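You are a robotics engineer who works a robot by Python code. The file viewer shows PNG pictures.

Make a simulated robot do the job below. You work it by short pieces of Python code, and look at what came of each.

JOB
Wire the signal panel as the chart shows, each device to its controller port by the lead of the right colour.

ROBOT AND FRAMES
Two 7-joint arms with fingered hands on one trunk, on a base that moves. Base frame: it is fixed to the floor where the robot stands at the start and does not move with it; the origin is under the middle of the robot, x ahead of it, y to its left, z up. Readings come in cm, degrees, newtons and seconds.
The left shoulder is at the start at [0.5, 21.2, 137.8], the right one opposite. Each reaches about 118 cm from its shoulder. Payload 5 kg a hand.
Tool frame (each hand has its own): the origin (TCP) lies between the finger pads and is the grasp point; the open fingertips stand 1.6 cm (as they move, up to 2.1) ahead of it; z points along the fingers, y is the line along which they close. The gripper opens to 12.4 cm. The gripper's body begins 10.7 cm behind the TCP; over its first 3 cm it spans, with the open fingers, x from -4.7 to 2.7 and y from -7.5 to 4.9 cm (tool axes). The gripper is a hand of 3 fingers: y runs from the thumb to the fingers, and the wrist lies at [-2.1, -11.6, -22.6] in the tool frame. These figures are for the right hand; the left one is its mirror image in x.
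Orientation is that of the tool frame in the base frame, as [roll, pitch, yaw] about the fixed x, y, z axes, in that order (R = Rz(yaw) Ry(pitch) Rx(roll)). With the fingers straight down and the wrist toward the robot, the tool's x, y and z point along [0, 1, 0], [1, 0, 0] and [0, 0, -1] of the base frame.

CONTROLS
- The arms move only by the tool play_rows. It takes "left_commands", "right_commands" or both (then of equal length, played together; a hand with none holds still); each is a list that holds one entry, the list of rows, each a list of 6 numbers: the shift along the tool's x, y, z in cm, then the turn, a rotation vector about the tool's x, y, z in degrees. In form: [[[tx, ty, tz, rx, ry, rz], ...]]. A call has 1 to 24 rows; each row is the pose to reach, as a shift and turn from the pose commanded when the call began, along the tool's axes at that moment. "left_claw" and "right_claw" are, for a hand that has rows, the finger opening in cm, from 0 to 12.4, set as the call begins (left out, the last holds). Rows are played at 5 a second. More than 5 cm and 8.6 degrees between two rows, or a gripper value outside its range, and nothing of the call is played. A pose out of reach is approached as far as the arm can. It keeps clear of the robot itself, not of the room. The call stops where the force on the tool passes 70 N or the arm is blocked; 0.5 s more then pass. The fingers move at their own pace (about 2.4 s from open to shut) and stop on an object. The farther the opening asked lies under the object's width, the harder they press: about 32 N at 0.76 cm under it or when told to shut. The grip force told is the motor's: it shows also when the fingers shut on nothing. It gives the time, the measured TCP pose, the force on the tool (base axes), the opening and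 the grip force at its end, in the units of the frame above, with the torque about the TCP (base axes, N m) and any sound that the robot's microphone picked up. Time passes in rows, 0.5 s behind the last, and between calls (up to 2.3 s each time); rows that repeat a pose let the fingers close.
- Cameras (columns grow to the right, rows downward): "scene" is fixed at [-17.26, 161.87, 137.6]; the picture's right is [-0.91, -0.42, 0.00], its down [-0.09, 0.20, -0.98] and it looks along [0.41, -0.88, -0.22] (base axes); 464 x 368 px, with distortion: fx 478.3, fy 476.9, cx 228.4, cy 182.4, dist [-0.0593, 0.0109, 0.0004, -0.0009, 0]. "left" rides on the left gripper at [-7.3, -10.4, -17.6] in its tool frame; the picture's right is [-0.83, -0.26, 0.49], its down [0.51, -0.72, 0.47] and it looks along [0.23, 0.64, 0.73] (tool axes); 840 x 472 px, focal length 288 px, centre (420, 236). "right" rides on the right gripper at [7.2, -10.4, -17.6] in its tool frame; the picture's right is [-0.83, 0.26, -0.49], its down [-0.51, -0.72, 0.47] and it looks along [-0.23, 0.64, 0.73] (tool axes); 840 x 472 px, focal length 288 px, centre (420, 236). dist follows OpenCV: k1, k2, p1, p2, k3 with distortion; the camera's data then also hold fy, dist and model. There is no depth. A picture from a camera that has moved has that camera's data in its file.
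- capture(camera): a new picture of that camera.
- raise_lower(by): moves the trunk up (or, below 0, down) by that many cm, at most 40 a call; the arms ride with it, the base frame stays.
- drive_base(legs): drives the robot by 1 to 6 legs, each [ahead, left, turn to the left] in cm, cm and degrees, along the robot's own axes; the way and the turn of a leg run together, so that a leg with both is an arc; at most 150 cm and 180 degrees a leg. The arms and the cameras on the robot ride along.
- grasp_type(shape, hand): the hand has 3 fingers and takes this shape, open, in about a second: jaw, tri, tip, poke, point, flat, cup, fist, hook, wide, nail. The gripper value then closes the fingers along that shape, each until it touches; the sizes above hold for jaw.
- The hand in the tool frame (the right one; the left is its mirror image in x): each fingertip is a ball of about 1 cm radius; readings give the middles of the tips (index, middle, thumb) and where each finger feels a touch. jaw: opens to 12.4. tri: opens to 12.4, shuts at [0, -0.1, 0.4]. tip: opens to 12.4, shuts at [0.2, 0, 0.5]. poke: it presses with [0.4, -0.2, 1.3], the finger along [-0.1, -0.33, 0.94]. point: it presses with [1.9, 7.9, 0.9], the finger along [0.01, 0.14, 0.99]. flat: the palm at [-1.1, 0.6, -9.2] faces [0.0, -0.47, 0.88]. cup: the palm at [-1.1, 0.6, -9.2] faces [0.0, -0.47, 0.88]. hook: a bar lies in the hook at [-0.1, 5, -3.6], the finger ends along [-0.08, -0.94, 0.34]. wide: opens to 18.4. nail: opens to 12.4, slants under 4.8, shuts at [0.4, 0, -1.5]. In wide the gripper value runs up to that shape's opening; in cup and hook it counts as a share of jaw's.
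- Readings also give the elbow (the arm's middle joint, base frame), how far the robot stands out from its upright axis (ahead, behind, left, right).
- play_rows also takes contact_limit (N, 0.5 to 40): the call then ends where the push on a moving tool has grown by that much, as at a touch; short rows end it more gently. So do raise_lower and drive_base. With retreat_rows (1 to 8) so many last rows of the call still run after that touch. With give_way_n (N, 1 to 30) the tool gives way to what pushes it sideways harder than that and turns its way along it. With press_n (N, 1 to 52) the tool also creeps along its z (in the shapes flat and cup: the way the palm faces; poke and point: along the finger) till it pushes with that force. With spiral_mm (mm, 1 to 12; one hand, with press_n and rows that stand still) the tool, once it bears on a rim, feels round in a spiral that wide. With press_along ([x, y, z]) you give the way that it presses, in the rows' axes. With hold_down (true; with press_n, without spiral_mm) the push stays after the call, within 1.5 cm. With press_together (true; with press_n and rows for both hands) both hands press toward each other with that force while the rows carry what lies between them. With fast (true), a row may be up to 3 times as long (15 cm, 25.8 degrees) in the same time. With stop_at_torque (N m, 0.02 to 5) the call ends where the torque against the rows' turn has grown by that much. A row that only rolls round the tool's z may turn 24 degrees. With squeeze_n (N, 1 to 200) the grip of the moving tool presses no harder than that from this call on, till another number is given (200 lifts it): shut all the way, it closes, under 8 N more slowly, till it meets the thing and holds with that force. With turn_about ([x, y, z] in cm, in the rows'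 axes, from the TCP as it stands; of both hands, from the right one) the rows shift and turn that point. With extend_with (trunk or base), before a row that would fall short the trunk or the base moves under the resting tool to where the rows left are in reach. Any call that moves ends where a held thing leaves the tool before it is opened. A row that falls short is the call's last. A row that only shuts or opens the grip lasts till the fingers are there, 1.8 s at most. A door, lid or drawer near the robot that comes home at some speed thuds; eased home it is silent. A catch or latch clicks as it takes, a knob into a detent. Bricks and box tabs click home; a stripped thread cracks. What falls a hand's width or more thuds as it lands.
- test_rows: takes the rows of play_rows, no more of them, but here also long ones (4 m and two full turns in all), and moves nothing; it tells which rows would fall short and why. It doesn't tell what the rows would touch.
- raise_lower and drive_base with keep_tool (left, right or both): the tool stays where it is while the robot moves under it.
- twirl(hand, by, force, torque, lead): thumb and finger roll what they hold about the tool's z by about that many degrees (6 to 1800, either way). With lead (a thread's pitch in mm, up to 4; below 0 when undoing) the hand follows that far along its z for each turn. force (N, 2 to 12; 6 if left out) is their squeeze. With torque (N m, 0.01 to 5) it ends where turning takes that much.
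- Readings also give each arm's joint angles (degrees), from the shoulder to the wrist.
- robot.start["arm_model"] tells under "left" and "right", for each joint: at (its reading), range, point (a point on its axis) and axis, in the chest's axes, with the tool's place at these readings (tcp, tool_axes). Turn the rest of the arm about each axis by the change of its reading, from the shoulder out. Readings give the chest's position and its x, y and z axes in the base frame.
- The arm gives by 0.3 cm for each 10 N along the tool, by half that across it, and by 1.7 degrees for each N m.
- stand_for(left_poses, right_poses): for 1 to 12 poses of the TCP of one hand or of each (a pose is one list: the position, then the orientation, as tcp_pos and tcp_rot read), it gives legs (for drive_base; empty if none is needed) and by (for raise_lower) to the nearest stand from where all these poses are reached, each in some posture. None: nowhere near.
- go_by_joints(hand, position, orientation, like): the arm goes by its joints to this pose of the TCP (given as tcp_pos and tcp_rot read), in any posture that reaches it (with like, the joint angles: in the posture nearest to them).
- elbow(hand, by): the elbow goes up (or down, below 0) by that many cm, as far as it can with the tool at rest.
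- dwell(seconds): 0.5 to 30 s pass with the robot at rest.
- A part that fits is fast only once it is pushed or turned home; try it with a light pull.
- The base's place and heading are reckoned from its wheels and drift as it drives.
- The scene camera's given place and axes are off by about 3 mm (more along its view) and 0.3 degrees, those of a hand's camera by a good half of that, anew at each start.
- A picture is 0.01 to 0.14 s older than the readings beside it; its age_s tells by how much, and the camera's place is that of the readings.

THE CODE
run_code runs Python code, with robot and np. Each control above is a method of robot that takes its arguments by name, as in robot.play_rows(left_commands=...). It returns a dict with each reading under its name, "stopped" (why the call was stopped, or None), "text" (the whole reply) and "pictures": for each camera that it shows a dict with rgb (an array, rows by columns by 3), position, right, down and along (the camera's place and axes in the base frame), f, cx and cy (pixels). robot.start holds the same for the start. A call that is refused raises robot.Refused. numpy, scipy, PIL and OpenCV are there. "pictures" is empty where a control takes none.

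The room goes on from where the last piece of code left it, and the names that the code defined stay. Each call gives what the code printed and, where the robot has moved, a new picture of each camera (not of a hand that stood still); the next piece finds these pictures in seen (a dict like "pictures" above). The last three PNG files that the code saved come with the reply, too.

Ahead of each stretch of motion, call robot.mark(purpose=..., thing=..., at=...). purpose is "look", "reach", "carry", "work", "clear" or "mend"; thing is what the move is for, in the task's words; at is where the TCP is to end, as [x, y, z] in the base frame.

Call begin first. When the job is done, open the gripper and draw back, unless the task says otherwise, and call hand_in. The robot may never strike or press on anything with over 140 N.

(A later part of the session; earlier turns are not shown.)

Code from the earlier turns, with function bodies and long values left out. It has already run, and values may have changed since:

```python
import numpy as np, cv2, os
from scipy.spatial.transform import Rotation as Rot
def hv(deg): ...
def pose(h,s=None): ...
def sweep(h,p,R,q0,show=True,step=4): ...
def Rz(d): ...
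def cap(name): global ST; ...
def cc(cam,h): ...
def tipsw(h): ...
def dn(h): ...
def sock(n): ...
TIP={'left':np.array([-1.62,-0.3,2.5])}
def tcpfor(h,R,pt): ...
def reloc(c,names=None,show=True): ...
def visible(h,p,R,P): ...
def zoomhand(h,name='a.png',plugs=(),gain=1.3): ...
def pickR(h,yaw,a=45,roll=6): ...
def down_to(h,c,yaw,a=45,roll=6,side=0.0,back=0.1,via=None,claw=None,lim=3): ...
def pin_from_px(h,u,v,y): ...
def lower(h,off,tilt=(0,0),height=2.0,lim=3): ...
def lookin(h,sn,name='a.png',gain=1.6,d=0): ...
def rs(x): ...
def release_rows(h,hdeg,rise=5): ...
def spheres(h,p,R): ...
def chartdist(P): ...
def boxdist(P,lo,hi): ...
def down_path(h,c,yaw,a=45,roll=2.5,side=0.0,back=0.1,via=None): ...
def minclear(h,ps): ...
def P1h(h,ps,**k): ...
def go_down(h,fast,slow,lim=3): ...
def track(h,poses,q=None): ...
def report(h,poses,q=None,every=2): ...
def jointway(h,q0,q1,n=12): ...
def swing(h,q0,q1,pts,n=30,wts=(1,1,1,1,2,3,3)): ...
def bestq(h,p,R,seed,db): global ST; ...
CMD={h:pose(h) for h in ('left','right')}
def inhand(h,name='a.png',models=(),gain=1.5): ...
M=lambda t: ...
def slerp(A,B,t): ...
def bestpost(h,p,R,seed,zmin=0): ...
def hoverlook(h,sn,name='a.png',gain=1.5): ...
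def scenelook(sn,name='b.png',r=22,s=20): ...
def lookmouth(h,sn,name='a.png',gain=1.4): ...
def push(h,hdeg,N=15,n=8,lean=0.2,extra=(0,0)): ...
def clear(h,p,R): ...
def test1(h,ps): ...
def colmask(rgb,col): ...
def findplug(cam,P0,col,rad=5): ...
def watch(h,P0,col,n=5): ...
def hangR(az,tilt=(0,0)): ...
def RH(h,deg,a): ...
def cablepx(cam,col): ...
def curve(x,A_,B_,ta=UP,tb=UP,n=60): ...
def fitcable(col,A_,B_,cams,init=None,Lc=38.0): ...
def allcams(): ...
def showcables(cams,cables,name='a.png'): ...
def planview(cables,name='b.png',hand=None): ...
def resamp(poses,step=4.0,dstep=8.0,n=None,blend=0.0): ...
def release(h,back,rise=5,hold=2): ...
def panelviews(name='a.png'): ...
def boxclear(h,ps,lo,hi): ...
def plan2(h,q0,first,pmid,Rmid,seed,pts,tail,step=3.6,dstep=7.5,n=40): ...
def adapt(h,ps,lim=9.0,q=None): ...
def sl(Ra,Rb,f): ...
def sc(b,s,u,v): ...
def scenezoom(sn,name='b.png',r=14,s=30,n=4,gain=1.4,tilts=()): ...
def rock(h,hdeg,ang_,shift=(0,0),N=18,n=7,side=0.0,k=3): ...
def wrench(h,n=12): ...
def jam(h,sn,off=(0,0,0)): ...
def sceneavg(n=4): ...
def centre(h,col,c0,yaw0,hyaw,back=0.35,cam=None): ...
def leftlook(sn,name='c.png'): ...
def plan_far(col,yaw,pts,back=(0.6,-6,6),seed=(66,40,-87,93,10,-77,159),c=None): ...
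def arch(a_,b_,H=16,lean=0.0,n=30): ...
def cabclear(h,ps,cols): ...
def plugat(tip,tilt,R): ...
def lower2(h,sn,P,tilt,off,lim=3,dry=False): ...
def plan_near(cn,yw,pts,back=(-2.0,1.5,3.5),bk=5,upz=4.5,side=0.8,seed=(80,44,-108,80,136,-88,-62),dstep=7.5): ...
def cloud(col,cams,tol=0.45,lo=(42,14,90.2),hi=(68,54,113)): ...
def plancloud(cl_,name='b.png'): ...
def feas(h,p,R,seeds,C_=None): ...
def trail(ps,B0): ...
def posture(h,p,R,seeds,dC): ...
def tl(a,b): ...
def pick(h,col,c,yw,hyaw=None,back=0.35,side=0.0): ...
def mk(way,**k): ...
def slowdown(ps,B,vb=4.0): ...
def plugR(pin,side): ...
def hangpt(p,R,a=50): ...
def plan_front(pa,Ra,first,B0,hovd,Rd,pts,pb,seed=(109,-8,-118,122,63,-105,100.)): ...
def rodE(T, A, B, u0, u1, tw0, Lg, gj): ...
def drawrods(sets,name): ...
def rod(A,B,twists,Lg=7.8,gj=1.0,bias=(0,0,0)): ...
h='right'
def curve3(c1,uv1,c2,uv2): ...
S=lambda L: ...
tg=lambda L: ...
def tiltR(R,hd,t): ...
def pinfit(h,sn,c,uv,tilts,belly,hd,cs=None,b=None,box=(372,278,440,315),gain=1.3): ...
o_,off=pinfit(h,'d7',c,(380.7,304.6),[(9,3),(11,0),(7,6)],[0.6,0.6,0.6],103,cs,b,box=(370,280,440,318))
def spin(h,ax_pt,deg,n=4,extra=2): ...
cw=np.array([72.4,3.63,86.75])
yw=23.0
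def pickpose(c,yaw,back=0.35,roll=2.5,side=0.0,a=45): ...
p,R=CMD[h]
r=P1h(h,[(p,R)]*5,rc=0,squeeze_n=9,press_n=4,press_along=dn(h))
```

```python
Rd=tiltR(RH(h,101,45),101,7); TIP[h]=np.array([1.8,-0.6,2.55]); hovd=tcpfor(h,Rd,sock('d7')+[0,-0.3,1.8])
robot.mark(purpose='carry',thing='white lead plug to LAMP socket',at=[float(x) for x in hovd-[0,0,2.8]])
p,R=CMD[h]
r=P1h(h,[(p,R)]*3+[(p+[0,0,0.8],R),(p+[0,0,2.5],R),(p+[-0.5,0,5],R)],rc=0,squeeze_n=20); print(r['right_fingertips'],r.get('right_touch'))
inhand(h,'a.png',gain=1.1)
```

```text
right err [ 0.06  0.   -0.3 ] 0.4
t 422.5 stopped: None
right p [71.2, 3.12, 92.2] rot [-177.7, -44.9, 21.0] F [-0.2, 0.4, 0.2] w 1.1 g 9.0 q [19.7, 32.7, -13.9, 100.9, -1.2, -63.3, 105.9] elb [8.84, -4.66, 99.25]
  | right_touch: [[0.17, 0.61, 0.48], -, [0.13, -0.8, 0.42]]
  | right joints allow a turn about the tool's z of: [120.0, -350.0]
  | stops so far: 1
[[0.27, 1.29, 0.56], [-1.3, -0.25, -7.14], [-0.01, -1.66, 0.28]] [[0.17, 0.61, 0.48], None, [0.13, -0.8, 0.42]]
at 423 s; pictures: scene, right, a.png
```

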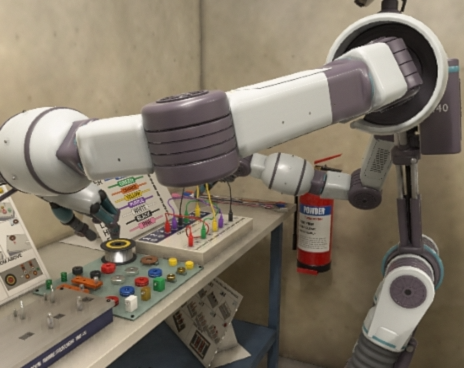

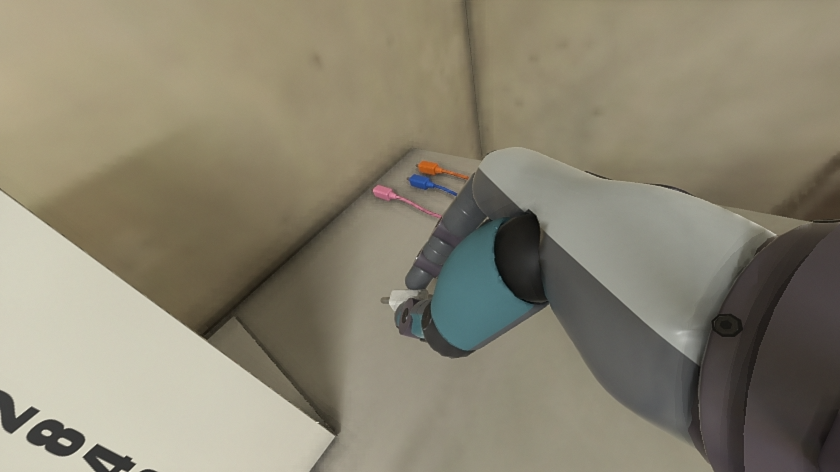

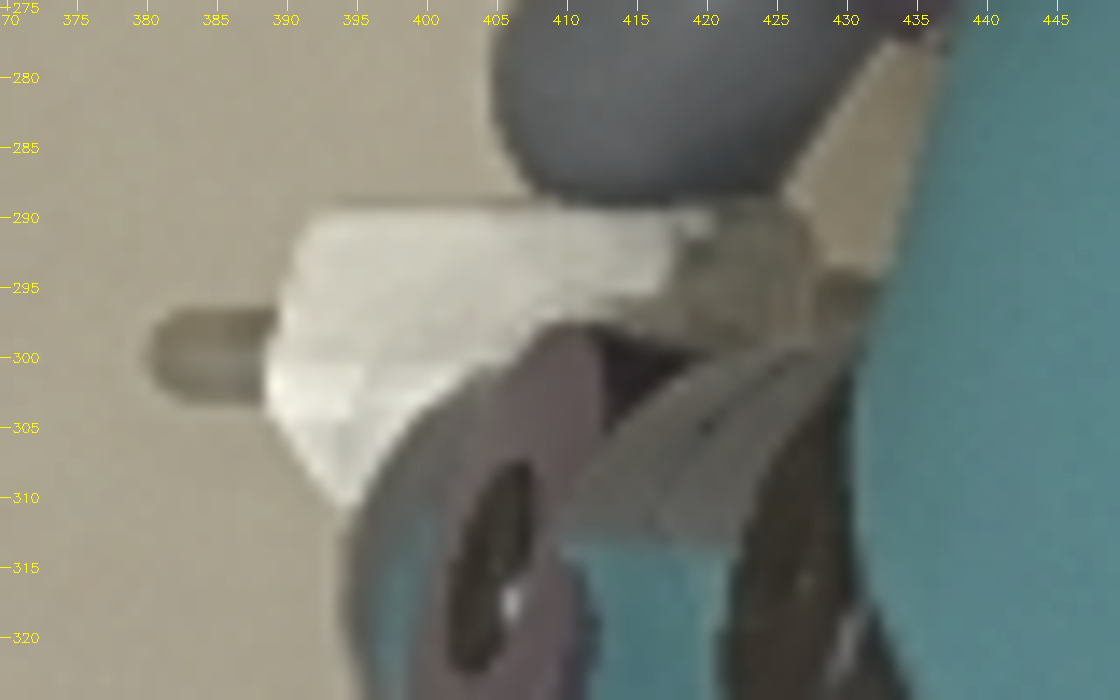

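```python
p,R=CMD[h]; pa=p+[-3,0.5,4]
ps=plan_front(pa,R,[],(44.2,-6.3,86.8),hovd,Rd,[(58,5,101),(47,11,101),(41.5,19,99.5)],np.array([40.5,25.5,97.]),seed=(26,32,-57,130,-32,-104,24.))
for c_ in ('black','yellow'): print(c_,cabclear(h,ps,[c_]))
def armclear(h,ps,lo,hi,q=None,r=8.5):
    out=[]
    for t in track(h,ps,q):
        S_=np.array([t['E']*(1-f)+t['W']*f for f in np.linspace(0,1,11)]); rr=np.interp(np.linspace(0,1,11),[0,0.25,0.5,0.75,1],[8.5,6,8.5,8.5,5.5]); out.append(round(float((boxdist(S_,lo,hi)-rr).min()),1))
    return out
print('arm-table',armclear(h,ps,(38.85,-20,82),(93,150,86.1))); print('arm-panel',armclear(h,ps,(42.4,17.4,84),(65.1,53,94)))
```

```text
0 True [70.  3. 94.] [ 19.  34. -13. 104.  -1. -65. 106.] 3 E [ 8. -5. 99.] W [ 50.   7. 109.] B [44. -6. 87.]
2 True [65.  4. 98.] [ 17.  39. -15. 113.  -2. -72. 101.] 4 E [  6.  -9. 101.] W [ 45.   9. 112.] B [44. -6. 87.]
4 True [61.  5. 99.] [ 16.  44. -19. 120.  -5. -77.  94.] 4 E [  5. -12. 104.] W [ 42.  11. 114.] B [44. -6. 87.]
6 True [ 57.   6. 101.] [ 16.  49. -24. 126.  -8. -83.  85.] 4 E [  5. -14. 106.] W [ 38.  13. 116.] B [44. -6. 87.]
8 True [ 53.   8. 101.] [ 17.  51. -30. 132. -12. -89.  76.] 5 E [  5. -16. 108.] W [ 34.  16. 116.] B [44. -6. 87.]
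10 True [ 48.  11. 101.] [ 19.  52. -38. 137. -16. -95.  65.] 6 E [  5. -16. 108.] W [ 30.  20. 116.] B [44. -6. 87.]
12 True [ 44.  15. 100.] [  22.   49.  -47.  141.  -21. -102.   51.] 7 E [  7. -14. 106.] W [ 27.  25. 116.] B [44. -6. 87.]
14 True [41. 21. 99.] [  26.   42.  -58.  140.  -25. -110.   37.] 7 E [ 11.  -9. 103.] W [ 25.  32. 115.] B [44. -6. 87.]
16 True [42. 27. 96.] [  31.   33.  -65.  133.  -28. -114.   27.] 5 E [ 15.  -2. 100.] W [ 26.  39. 112.] B [44. -6. 87.]
18 True [48. 28. 95.] [  34.   31.  -63.  126.  -24. -109.   27.] 2 E [ 17.  -1. 101.] W [ 32.  39. 111.] B [44. -6. 87.]
19 every row is in reach | every row is in reach {'chart': (9.5, 0, 0), 'wall': (20.4, 6, 0), 'panel': (3.1, 0, 18), 'table': (6.2, 6, 0)}
black [13.1, 13.4, 13.2, 12.2, 10.8, 9.6, 8.7, 8.3, 8.8, 10.2, 10.3, 8.6, 6.0, 3.6, 2.1, 1.7, 3.7, 3.2, 2.7]
yellow [14.7, 14.8, 13.7, 12.8, 12.1, 11.7, 11.4, 11.4, 11.7, 12.5, 13.6, 12.5, 11.0, 9.3, 7.2, 5.2, 2.2, -1.0, -0.3]
arm-table [11.1, 13.7, 15.1, 16.4, 17.8, 19.1, 20.2, 21.2, 21.9, 22.7, 23.3, 23.7, 23.7, 23.4, 22.5, 21.0, 18.8, 16.8, 15.9]
arm-panel [10.2, 12.1, 13.0, 13.9, 14.9, 15.7, 16.4, 16.9, 17.5, 18.2, 19.0, 19.6, 19.9, 20.1, 19.4, 18.2, 16.1, 13.3, 12.0]
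at 423 s; pictures: scene
```

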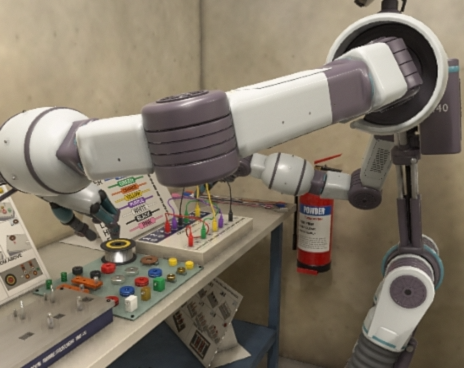

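```python
r=P1h(h,ps+[ps[-1]],squeeze_n=20); print(r['right_fingertips'],r.get('right_touch'))
cam,c=hoverlook(h,'d7',gain=1.2); cs,b=scenezoom('d7',gain=1.3)
```

```text
right err [-0.35 -0.19  0.13] 0.22
t 427.1 stopped: None
right p [47.42, 27.64, 95.05] rot [170.2, 44.6, 94.3] F [-0.1, -0.5, 1.2] w 0.87 g 9.2 q [20.9, 23.3, -48.8, 126.3, -34.2, -101.8, 14.1] elb [9.83, 4.03, 95.04]
  | right_touch: [[0.27, 0.59, 0.46], -, [0.1, -0.66, 0.55]]
  | right joints allow a turn about the tool's z of: [120.0, -270.0]
  | stops so far: 1
[[0.27, 1.29, 0.56], [-1.3, -0.25, -7.14], [0.11, -1.59, 0.4]] [[0.27, 0.59, 0.46], None, [0.1, -0.66, 0.55]]
reloc [('c7', [-0.03, -0.37]), ('d7', [-0.04, -0.37]), ('d9', [-0.05, -0.37])] [ 0.06  0.32 -0.02  0.02 -0.01  0.05] 0.058188318842155695
at 428 s; pictures: scene, right, a.png, b.png
```

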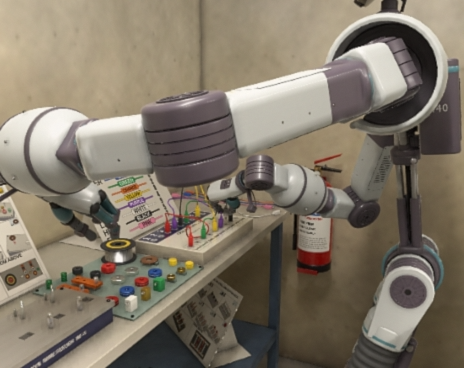

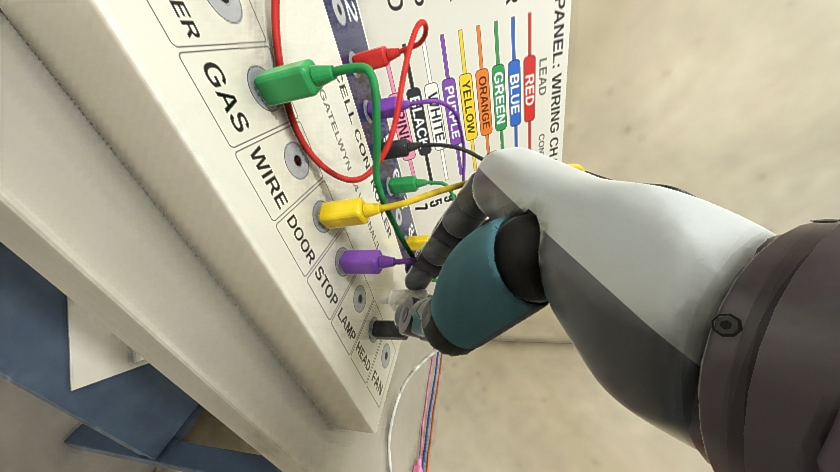

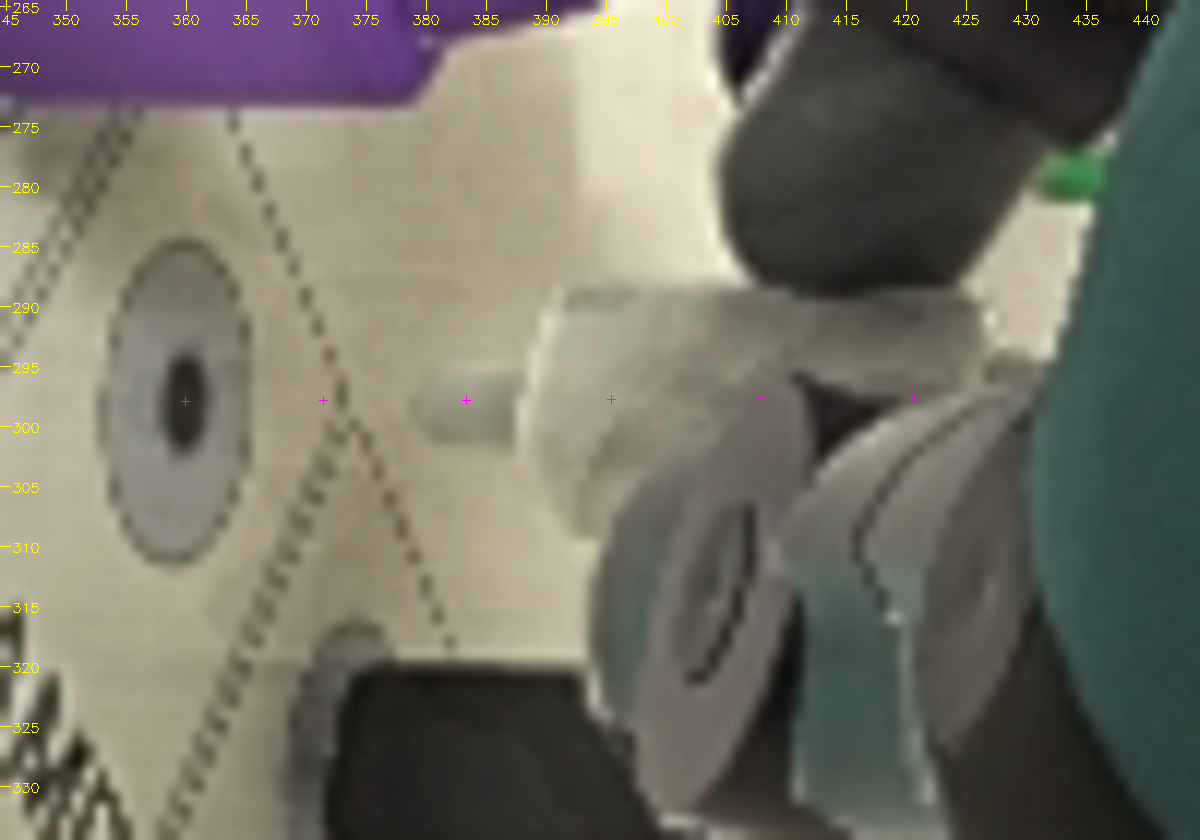

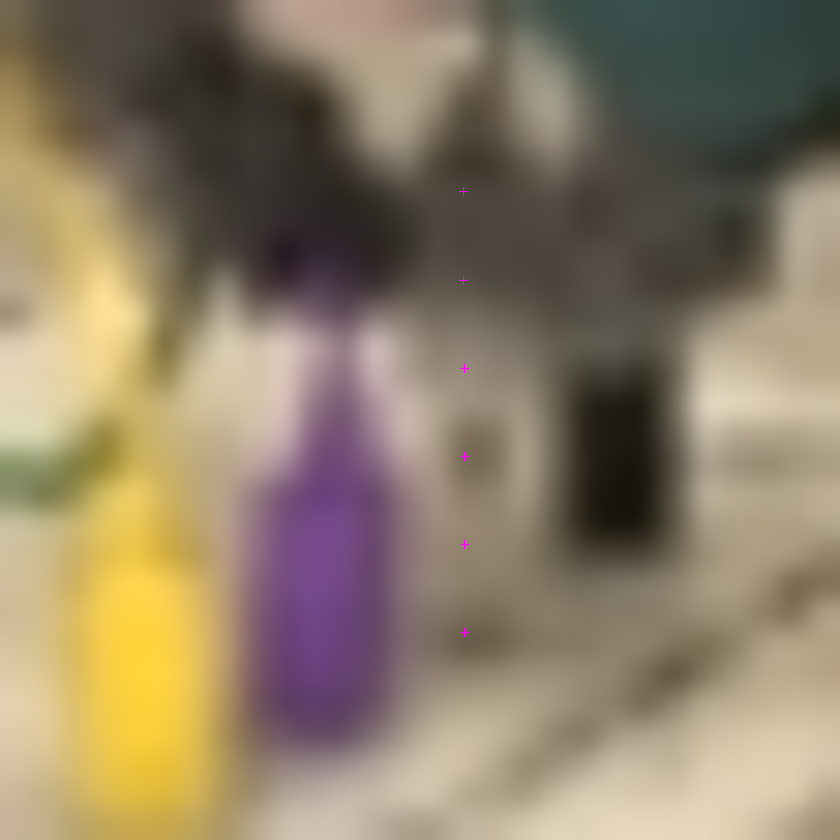

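```python
p,R=CMD[h]
robot.mark(purpose='work',thing='white lead plug into LAMP socket',at=[47.5,27.7,92.2])
r=P1h(h,[(p+[0.03*i,0,-0.25*i],R) for i in (1,2,3,4,4,4)],contact_limit=6,squeeze_n=21); print(r['right_fingertips'],r.get('right_touch'))
cam,c=hoverlook(h,'d7',gain=1.2); cs,b=scenezoom('d7',gain=1.3); jam(h,'d7',off)
```

```text
right err [ 0.22  0.16 -0.11] 0.25
t 428.9 stopped: None
right p [47.76, 27.8, 93.94] rot [170.1, 44.4, 94.1] F [-0.7, -0.9, -0.1] w 0.68 g 9.9 q [20.5, 23.4, -48.8, 125.3, -34.4, -100.6, 15.0] elb [9.39, 4.11, 94.81]
  | left_mean force: [0.34, 0.75, -0.16]
  | right_mean force: [-0.23, 0.06, -0.01]
  | right_touch: [[0.22, 0.52, 0.57], -, [0.16, -0.8, 0.43]]
  | right joints allow a turn about the tool's z of: [120.0, -270.0]
  | stops so far: 1
[[0.27, 1.29, 0.56], [-1.3, -0.25, -7.14], [0.03, -1.67, 0.39]] [[0.22, 0.52, 0.57], None, [0.16, -0.8, 0.43]]
reloc [('c7', [0.07, -0.55]), ('d4', [-0.08, -0.4]), ('d7', [-0.05, -0.5]), ('d9', [-0.03, -0.61])] [ 0.14  0.34 -0.04  0.13  0.02  0.08] 0.08469612976546159
F [-0.7 -0.9 -0.1] T [ 0. -4.  0.] top pressed toward (N cm): [6.9 3.7]
at 429 s; pictures: scene, right, a.png, b.png
```

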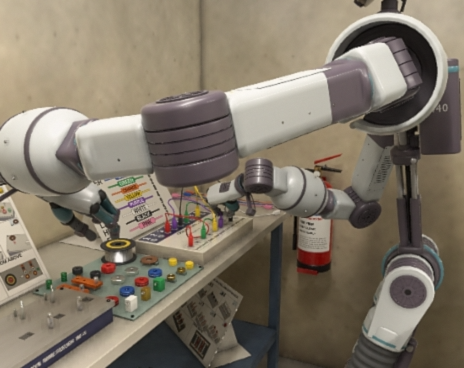

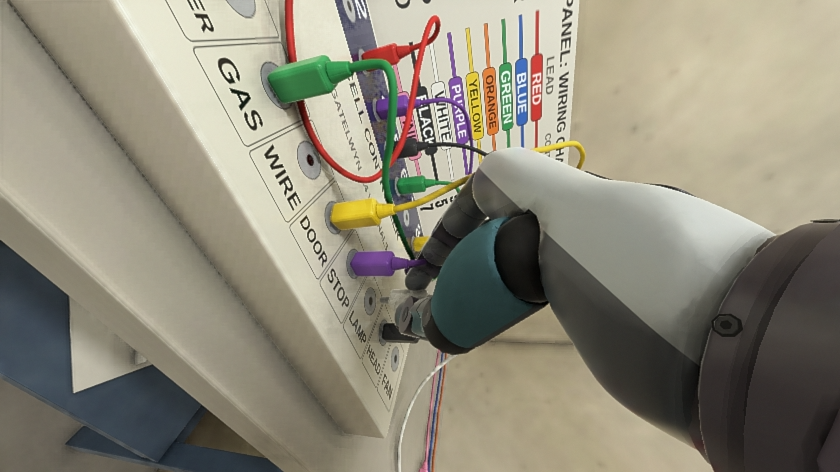

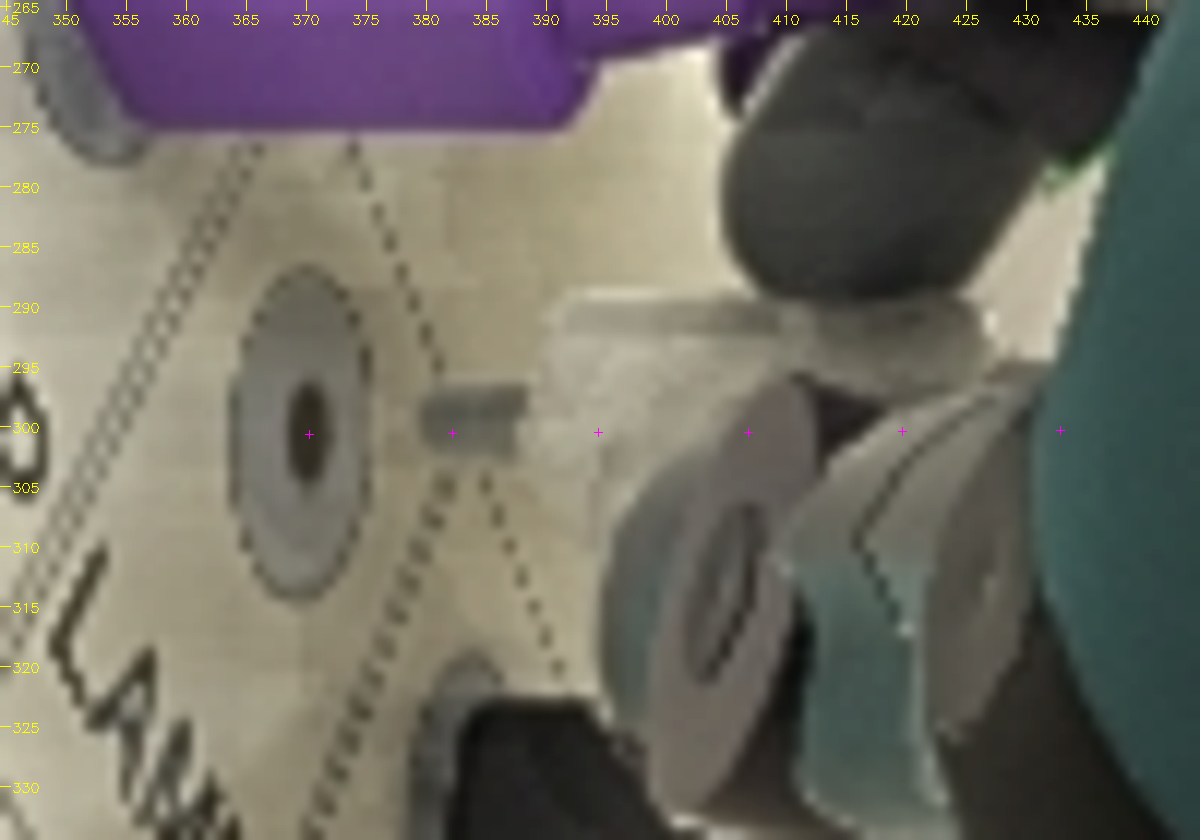

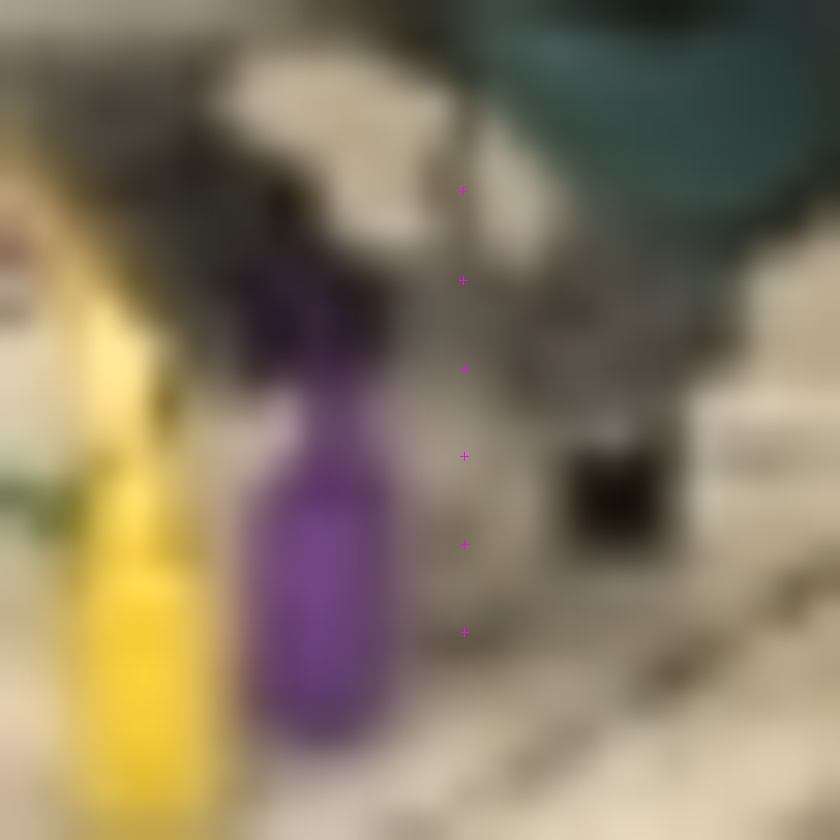

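```python
c=reloc(cc(cap(h)[0],h),names=['d4','d7','d9','c7'])
o_,off=pinfit(h,'d7',c,(379.7,299.6),[(0,0),(2,-2.5),(-2,2.5)],[0.45,0.45,0.45],101,cs,b,box=(362,280,440,316))
```

```text
reloc [('d4', [-0.08, -0.4]), ('d7', [-0.05, -0.5]), ('d9', [-0.03, -0.61]), ('c7', [0.07, -0.55])] [ 0.14  0.34 -0.04  0.13  0.02  0.09] 0.09729405434651996
(0, 0) 0.45 pin [ 0.23 -0.13  0.68] len 2.76 miss [-0.01 -0.01  0.  ]
(2, -2.5) 0.45 pin [ 0.13 -0.02  0.74] len 2.70 miss [-0.02 -0.02 -0.  ]
(-2, 2.5) 0.45 pin [ 0.34 -0.25  0.61] len 2.84 miss [-0.01 -0.    0.  ]
mid [0.16 0.32 3.44] off [ 0.14  0.34 -0.04]
at 429 s; pictures: a.png, b.png
```

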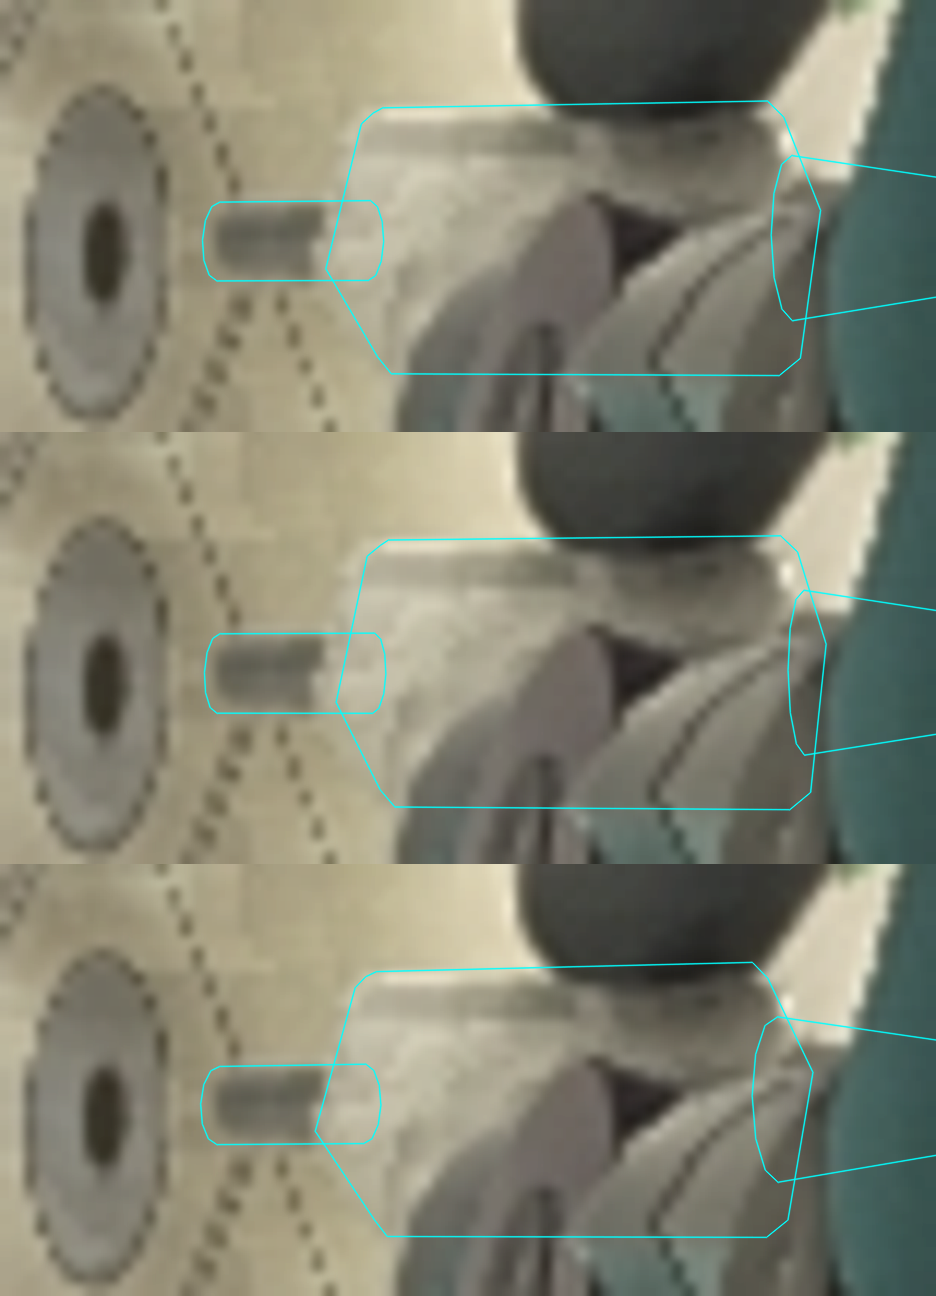

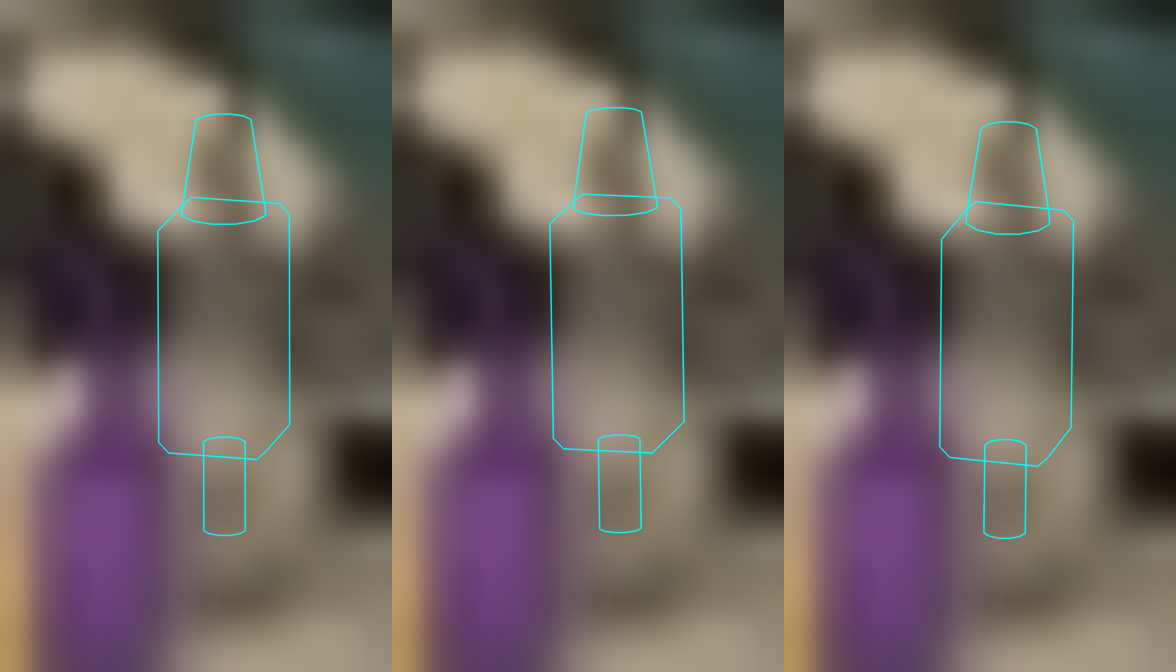

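```python
r=lower2(h,'d7',np.array([0.24,-0.14,0.67]),(1.8,1.2),off,lim=5)
lookin(h,'d7',d=0.6,gain=1.3); scenezoom('d7',gain=1.3); jam(h,'d7',off); print(r['right_fingertips'])
```

```text
[ 1.76 -0.54  2.75] every row is in reach {'chart': (21.7, 11, 7), 'wall': (39.3, 11, 0), 'panel': (0.4, 0, 7), 'table': (4.3, 0, 7)}
right err [0.06 0.01 1.  ] 0.4
t 430.7 stopped: stopped in row 6 (right hand): the force on the tool changed by as much as was asked; the commanded pose now lies on the row's line, as far along as the tool got
right p [47.48, 27.88, 93.28] rot [167.5, 43.7, 92.3] F [0.0, -0.3, 0.0] w 0.57 g 15.4 q [19.2, 23.8, -49.1, 125.4, -36.0, -98.8, 17.2] elb [8.33, 3.97, 94.59]
  | right_touch: [[0.36, 0.7, 0.57], -, [0.09, -0.78, 0.42]]
  | right joints allow a turn about the tool's z of: [130.0, -270.0]
  | stops so far: 1
  | stopped in row 6 (right hand): the force on the tool changed by as much as was asked; the commanded pose now lies on the row's line, as far along as the tool got
depth 0.0028445452130370086
F [ 0.  -0.3  0. ] T [ 5. -2. -3.] top pressed toward (N cm): [2. 6.]
[[0.41, 1.29, 0.6], [-1.3, -0.25, -7.14], [-0.17, -1.51, 0.45]]
at 431 s; pictures: scene, right, a.png, b.png
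```

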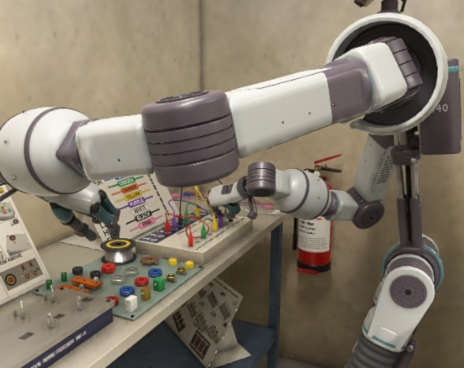

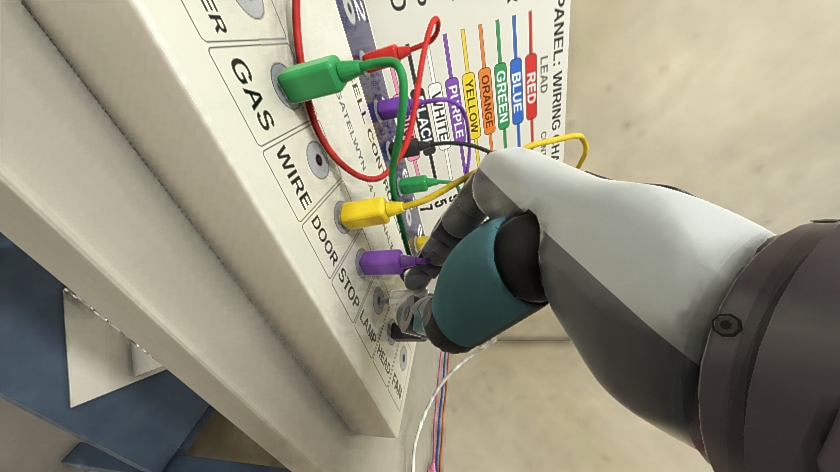

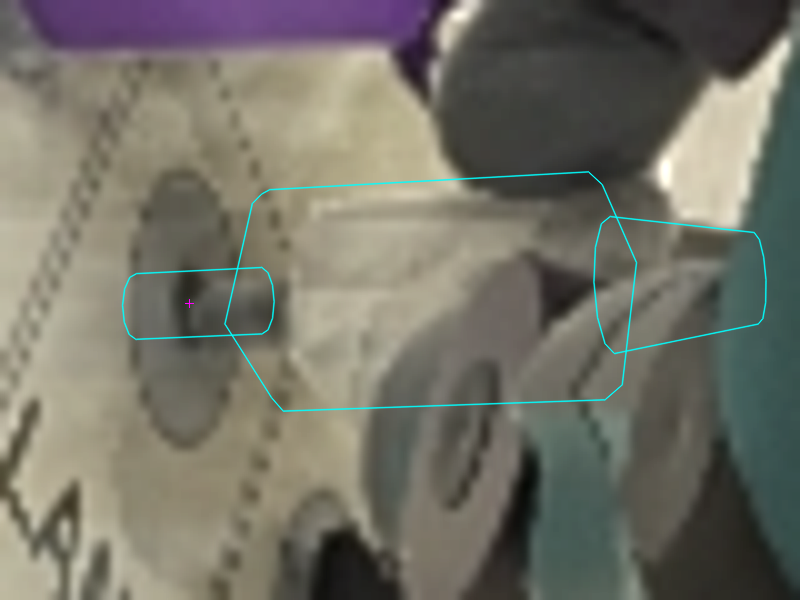

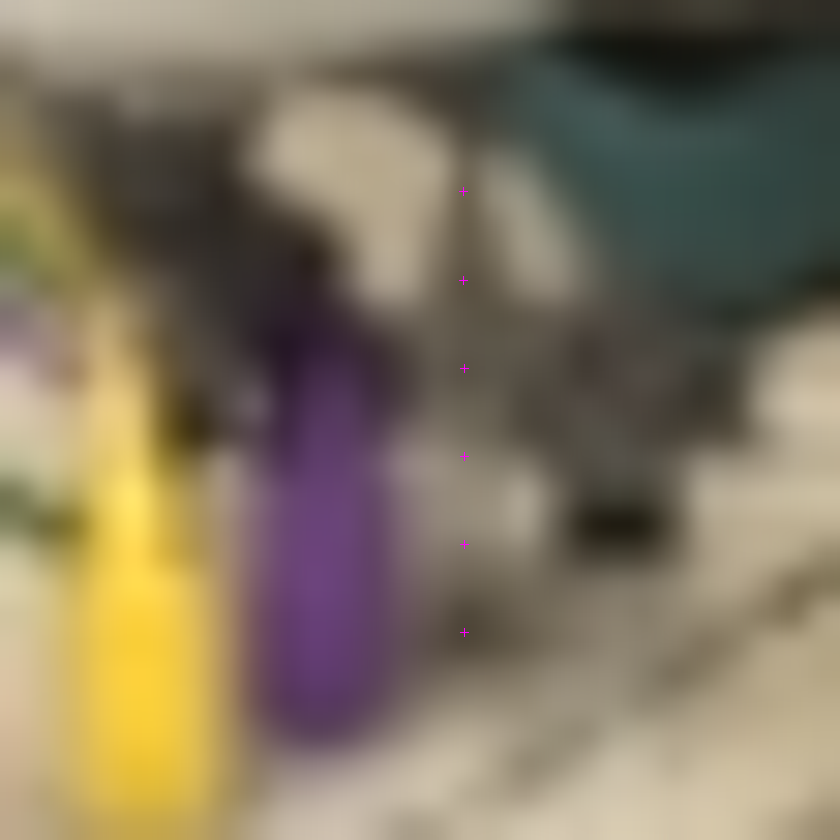

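```python
p,R=CMD[h]; d_=0.1*hv(38)
r=P1h(h,[(p+d_,R)]*5,press_n=8,press_along=dn(h)); print(r['right_fingertips'],r.get('right_touch'))
lookin(h,'d7',d=0.6,gain=1.3); scenezoom('d7',gain=1.3); jam(h,'d7',off)
```

```text
right err [-0.04  0.03 -0.07] 0.41
t 432.3 stopped: None
right p [47.52, 27.97, 93.21] rot [167.4, 43.7, 92.2] F [0.7, 0.8, 6.6] w 0.44 g 21.4 q [19.2, 23.6, -49.2, 125.0, -36.2, -98.5, 17.4] elb [7.91, 3.84, 94.35]
  | left_mean force: [0.0, -0.1, -0.26]
  | right_mean force: [0.26, 0.18, 5.39]
  | right_touch: [[0.09, 0.67, 0.54], -, [-0.09, -0.63, 0.39]]
  | right joints allow a turn about the tool's z of: [130.0, -270.0]
  | stops so far: 1
[[0.27, 1.29, 0.6], [-1.3, -0.25, -7.14], [-0.26, -1.41, 0.29]] [[0.09, 0.67, 0.54], None, [-0.09, -0.63, 0.39]]
F [0.7 0.8 6.6] T [ 2. -3. -1.] top pressed toward (N cm): [0.7 4.2]
at 433 s; pictures: scene, a.png, b.png
```

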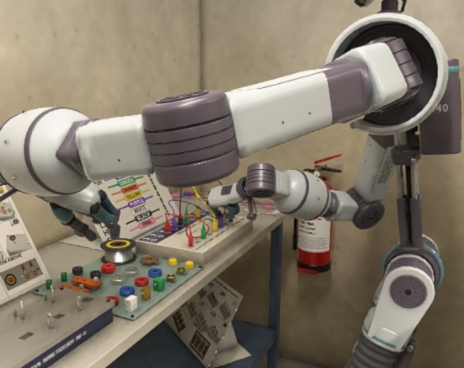

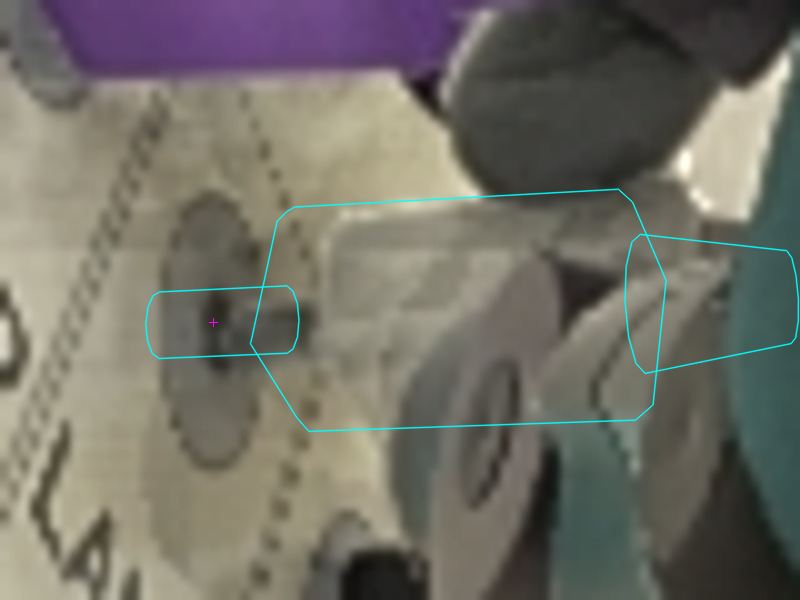

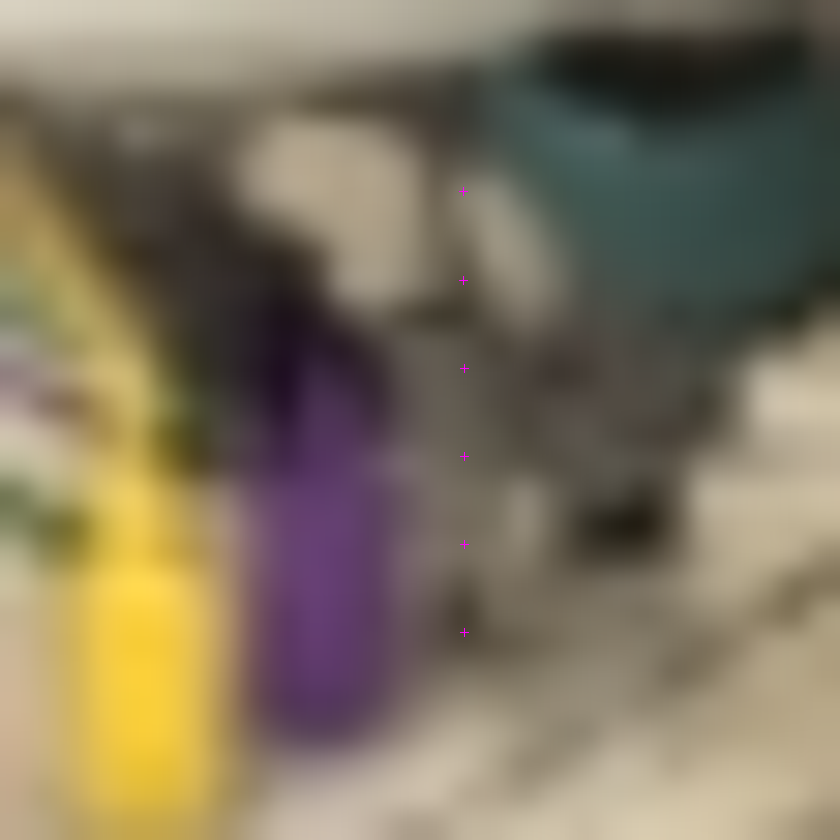

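```python
p,R=pose(h); tipw=sock('d7')-off+np.array([0.06,-0.235,0]); TIP[h]=R.T@(tipw-p); print(TIP[h]); CMD[h]=(p-0.03*np.array([0,0,6.0]),R)
R2=Rot.from_rotvec(np.radians([1.0,-3.0,0])).as_matrix()@R; s0=sock('d7')-off
r=P1h(h,[(tipw+[0,0,0.25]-R@TIP[h],R),(s0+[0,0,0.3]-R2@TIP[h],R2)]); print(r['right_fingertips'])
c=lookmouth(h,'d7',gain=1.3); scenezoom('d7',gain=1.3)
```

```text
[ 1.49 -0.63  2.9 ]
right err [ 0.1  -0.2  -0.13] 0.47
t 433.5 stopped: None
right p [47.39, 27.95, 93.39] rot [163.5, 42.3, 89.5] F [2.4, -0.6, 0.3] w 0.32 g 21.1 q [18.1, 24.3, -49.3, 125.9, -38.0, -96.9, 19.8] elb [7.22, 3.37, 94.48]
  | right_touch: [[0.14, 0.75, 0.37], -, [-0.16, -0.75, 0.38]]
  | right joints allow a turn about the tool's z of: [130.0, -280.0]
  | stops so far: 1
[[0.27, 1.29, 0.6], [-1.3, -0.25, -7.14], [-0.13, -1.42, 0.39]]
at 434 s; pictures: scene, a.png, b.png
```

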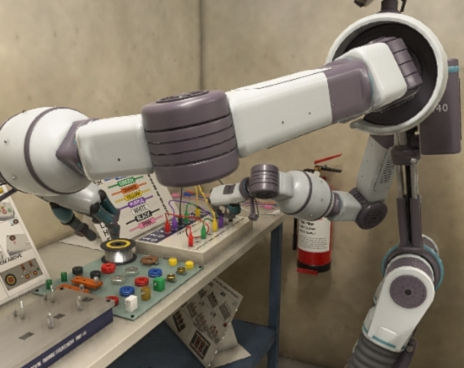

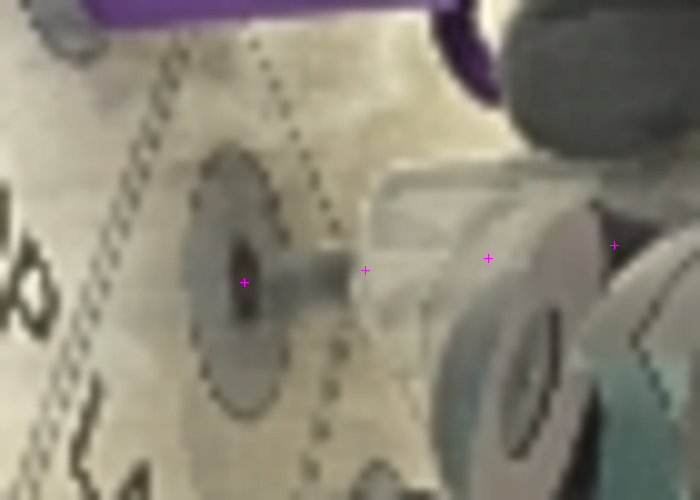

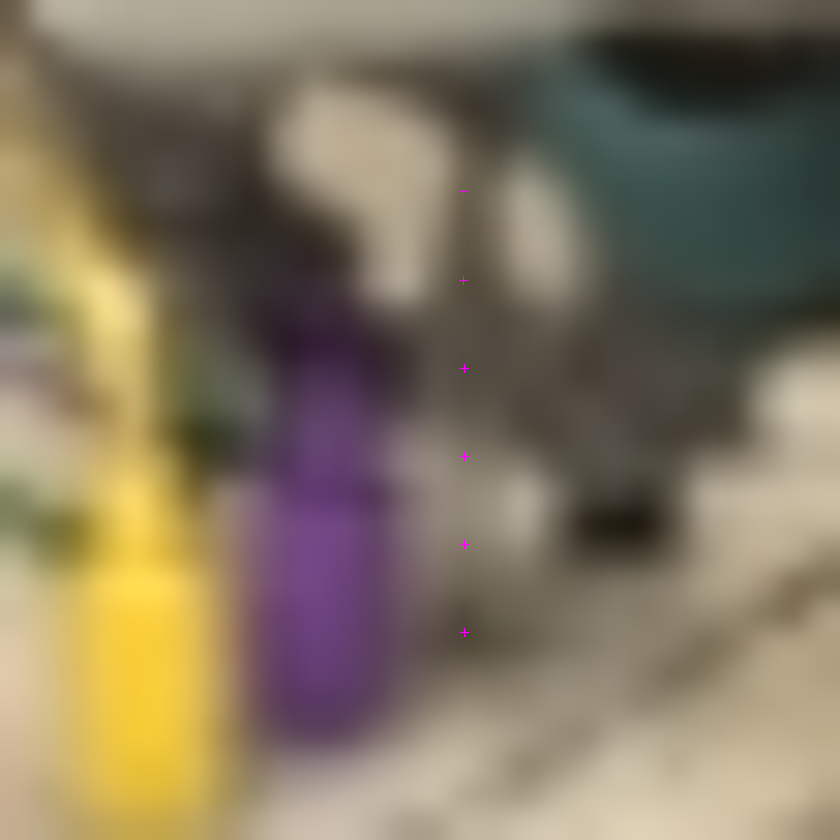

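```python
p,R=CMD[h]; d_=np.array([0.0,0.17,0])
r=P1h(h,[(p+d_,R)]+[(p+d_+[0,0,-z],R) for z in (0.15,0.35,0.55,0.75,0.95)],contact_limit=5); print(r['right_fingertips'],r.get('right_touch'))
lookin(h,'d7',d=0.6,gain=1.3); scenezoom('d7',gain=1.3); jam(h,'d7',off)
```

```text
right err [ 0.04 -0.21  0.46] 0.51
t 435.8 stopped: stopped in row 6 (right hand): the force on the tool changed by as much as was asked; the commanded pose now lies on the row's line, as far along as the tool got
right p [47.33, 28.11, 93.03] rot [163.6, 42.3, 89.6] F [1.0, -2.0, -0.6] w 0.32 g 20.4 q [17.9, 24.0, -49.4, 125.4, -38.3, -96.7, 20.0] elb [7.37, 3.55, 94.32]
  | right_touch: [[0.22, 0.76, 0.54], -, [-0.01, -0.63, 0.41]]
  | right joints allow a turn about the tool's z of: [130.0, -280.0]
  | stops so far: 1
  | stopped in row 6 (right hand): the force on the tool changed by as much as was asked; the commanded pose now lies on the row's line, as far along as the tool got
[[0.27, 1.29, 0.6], [-1.3, -0.25, -7.14], [-0.13, -1.42, 0.39]] [[0.22, 0.76, 0.54], None, [-0.01, -0.63, 0.41]]
F [ 1.  -2.  -0.6] T [ 3.  1. -4.] top pressed toward (N cm): [-4.1  8.9]
at 436 s; pictures: scene, right, a.png, b.png
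```

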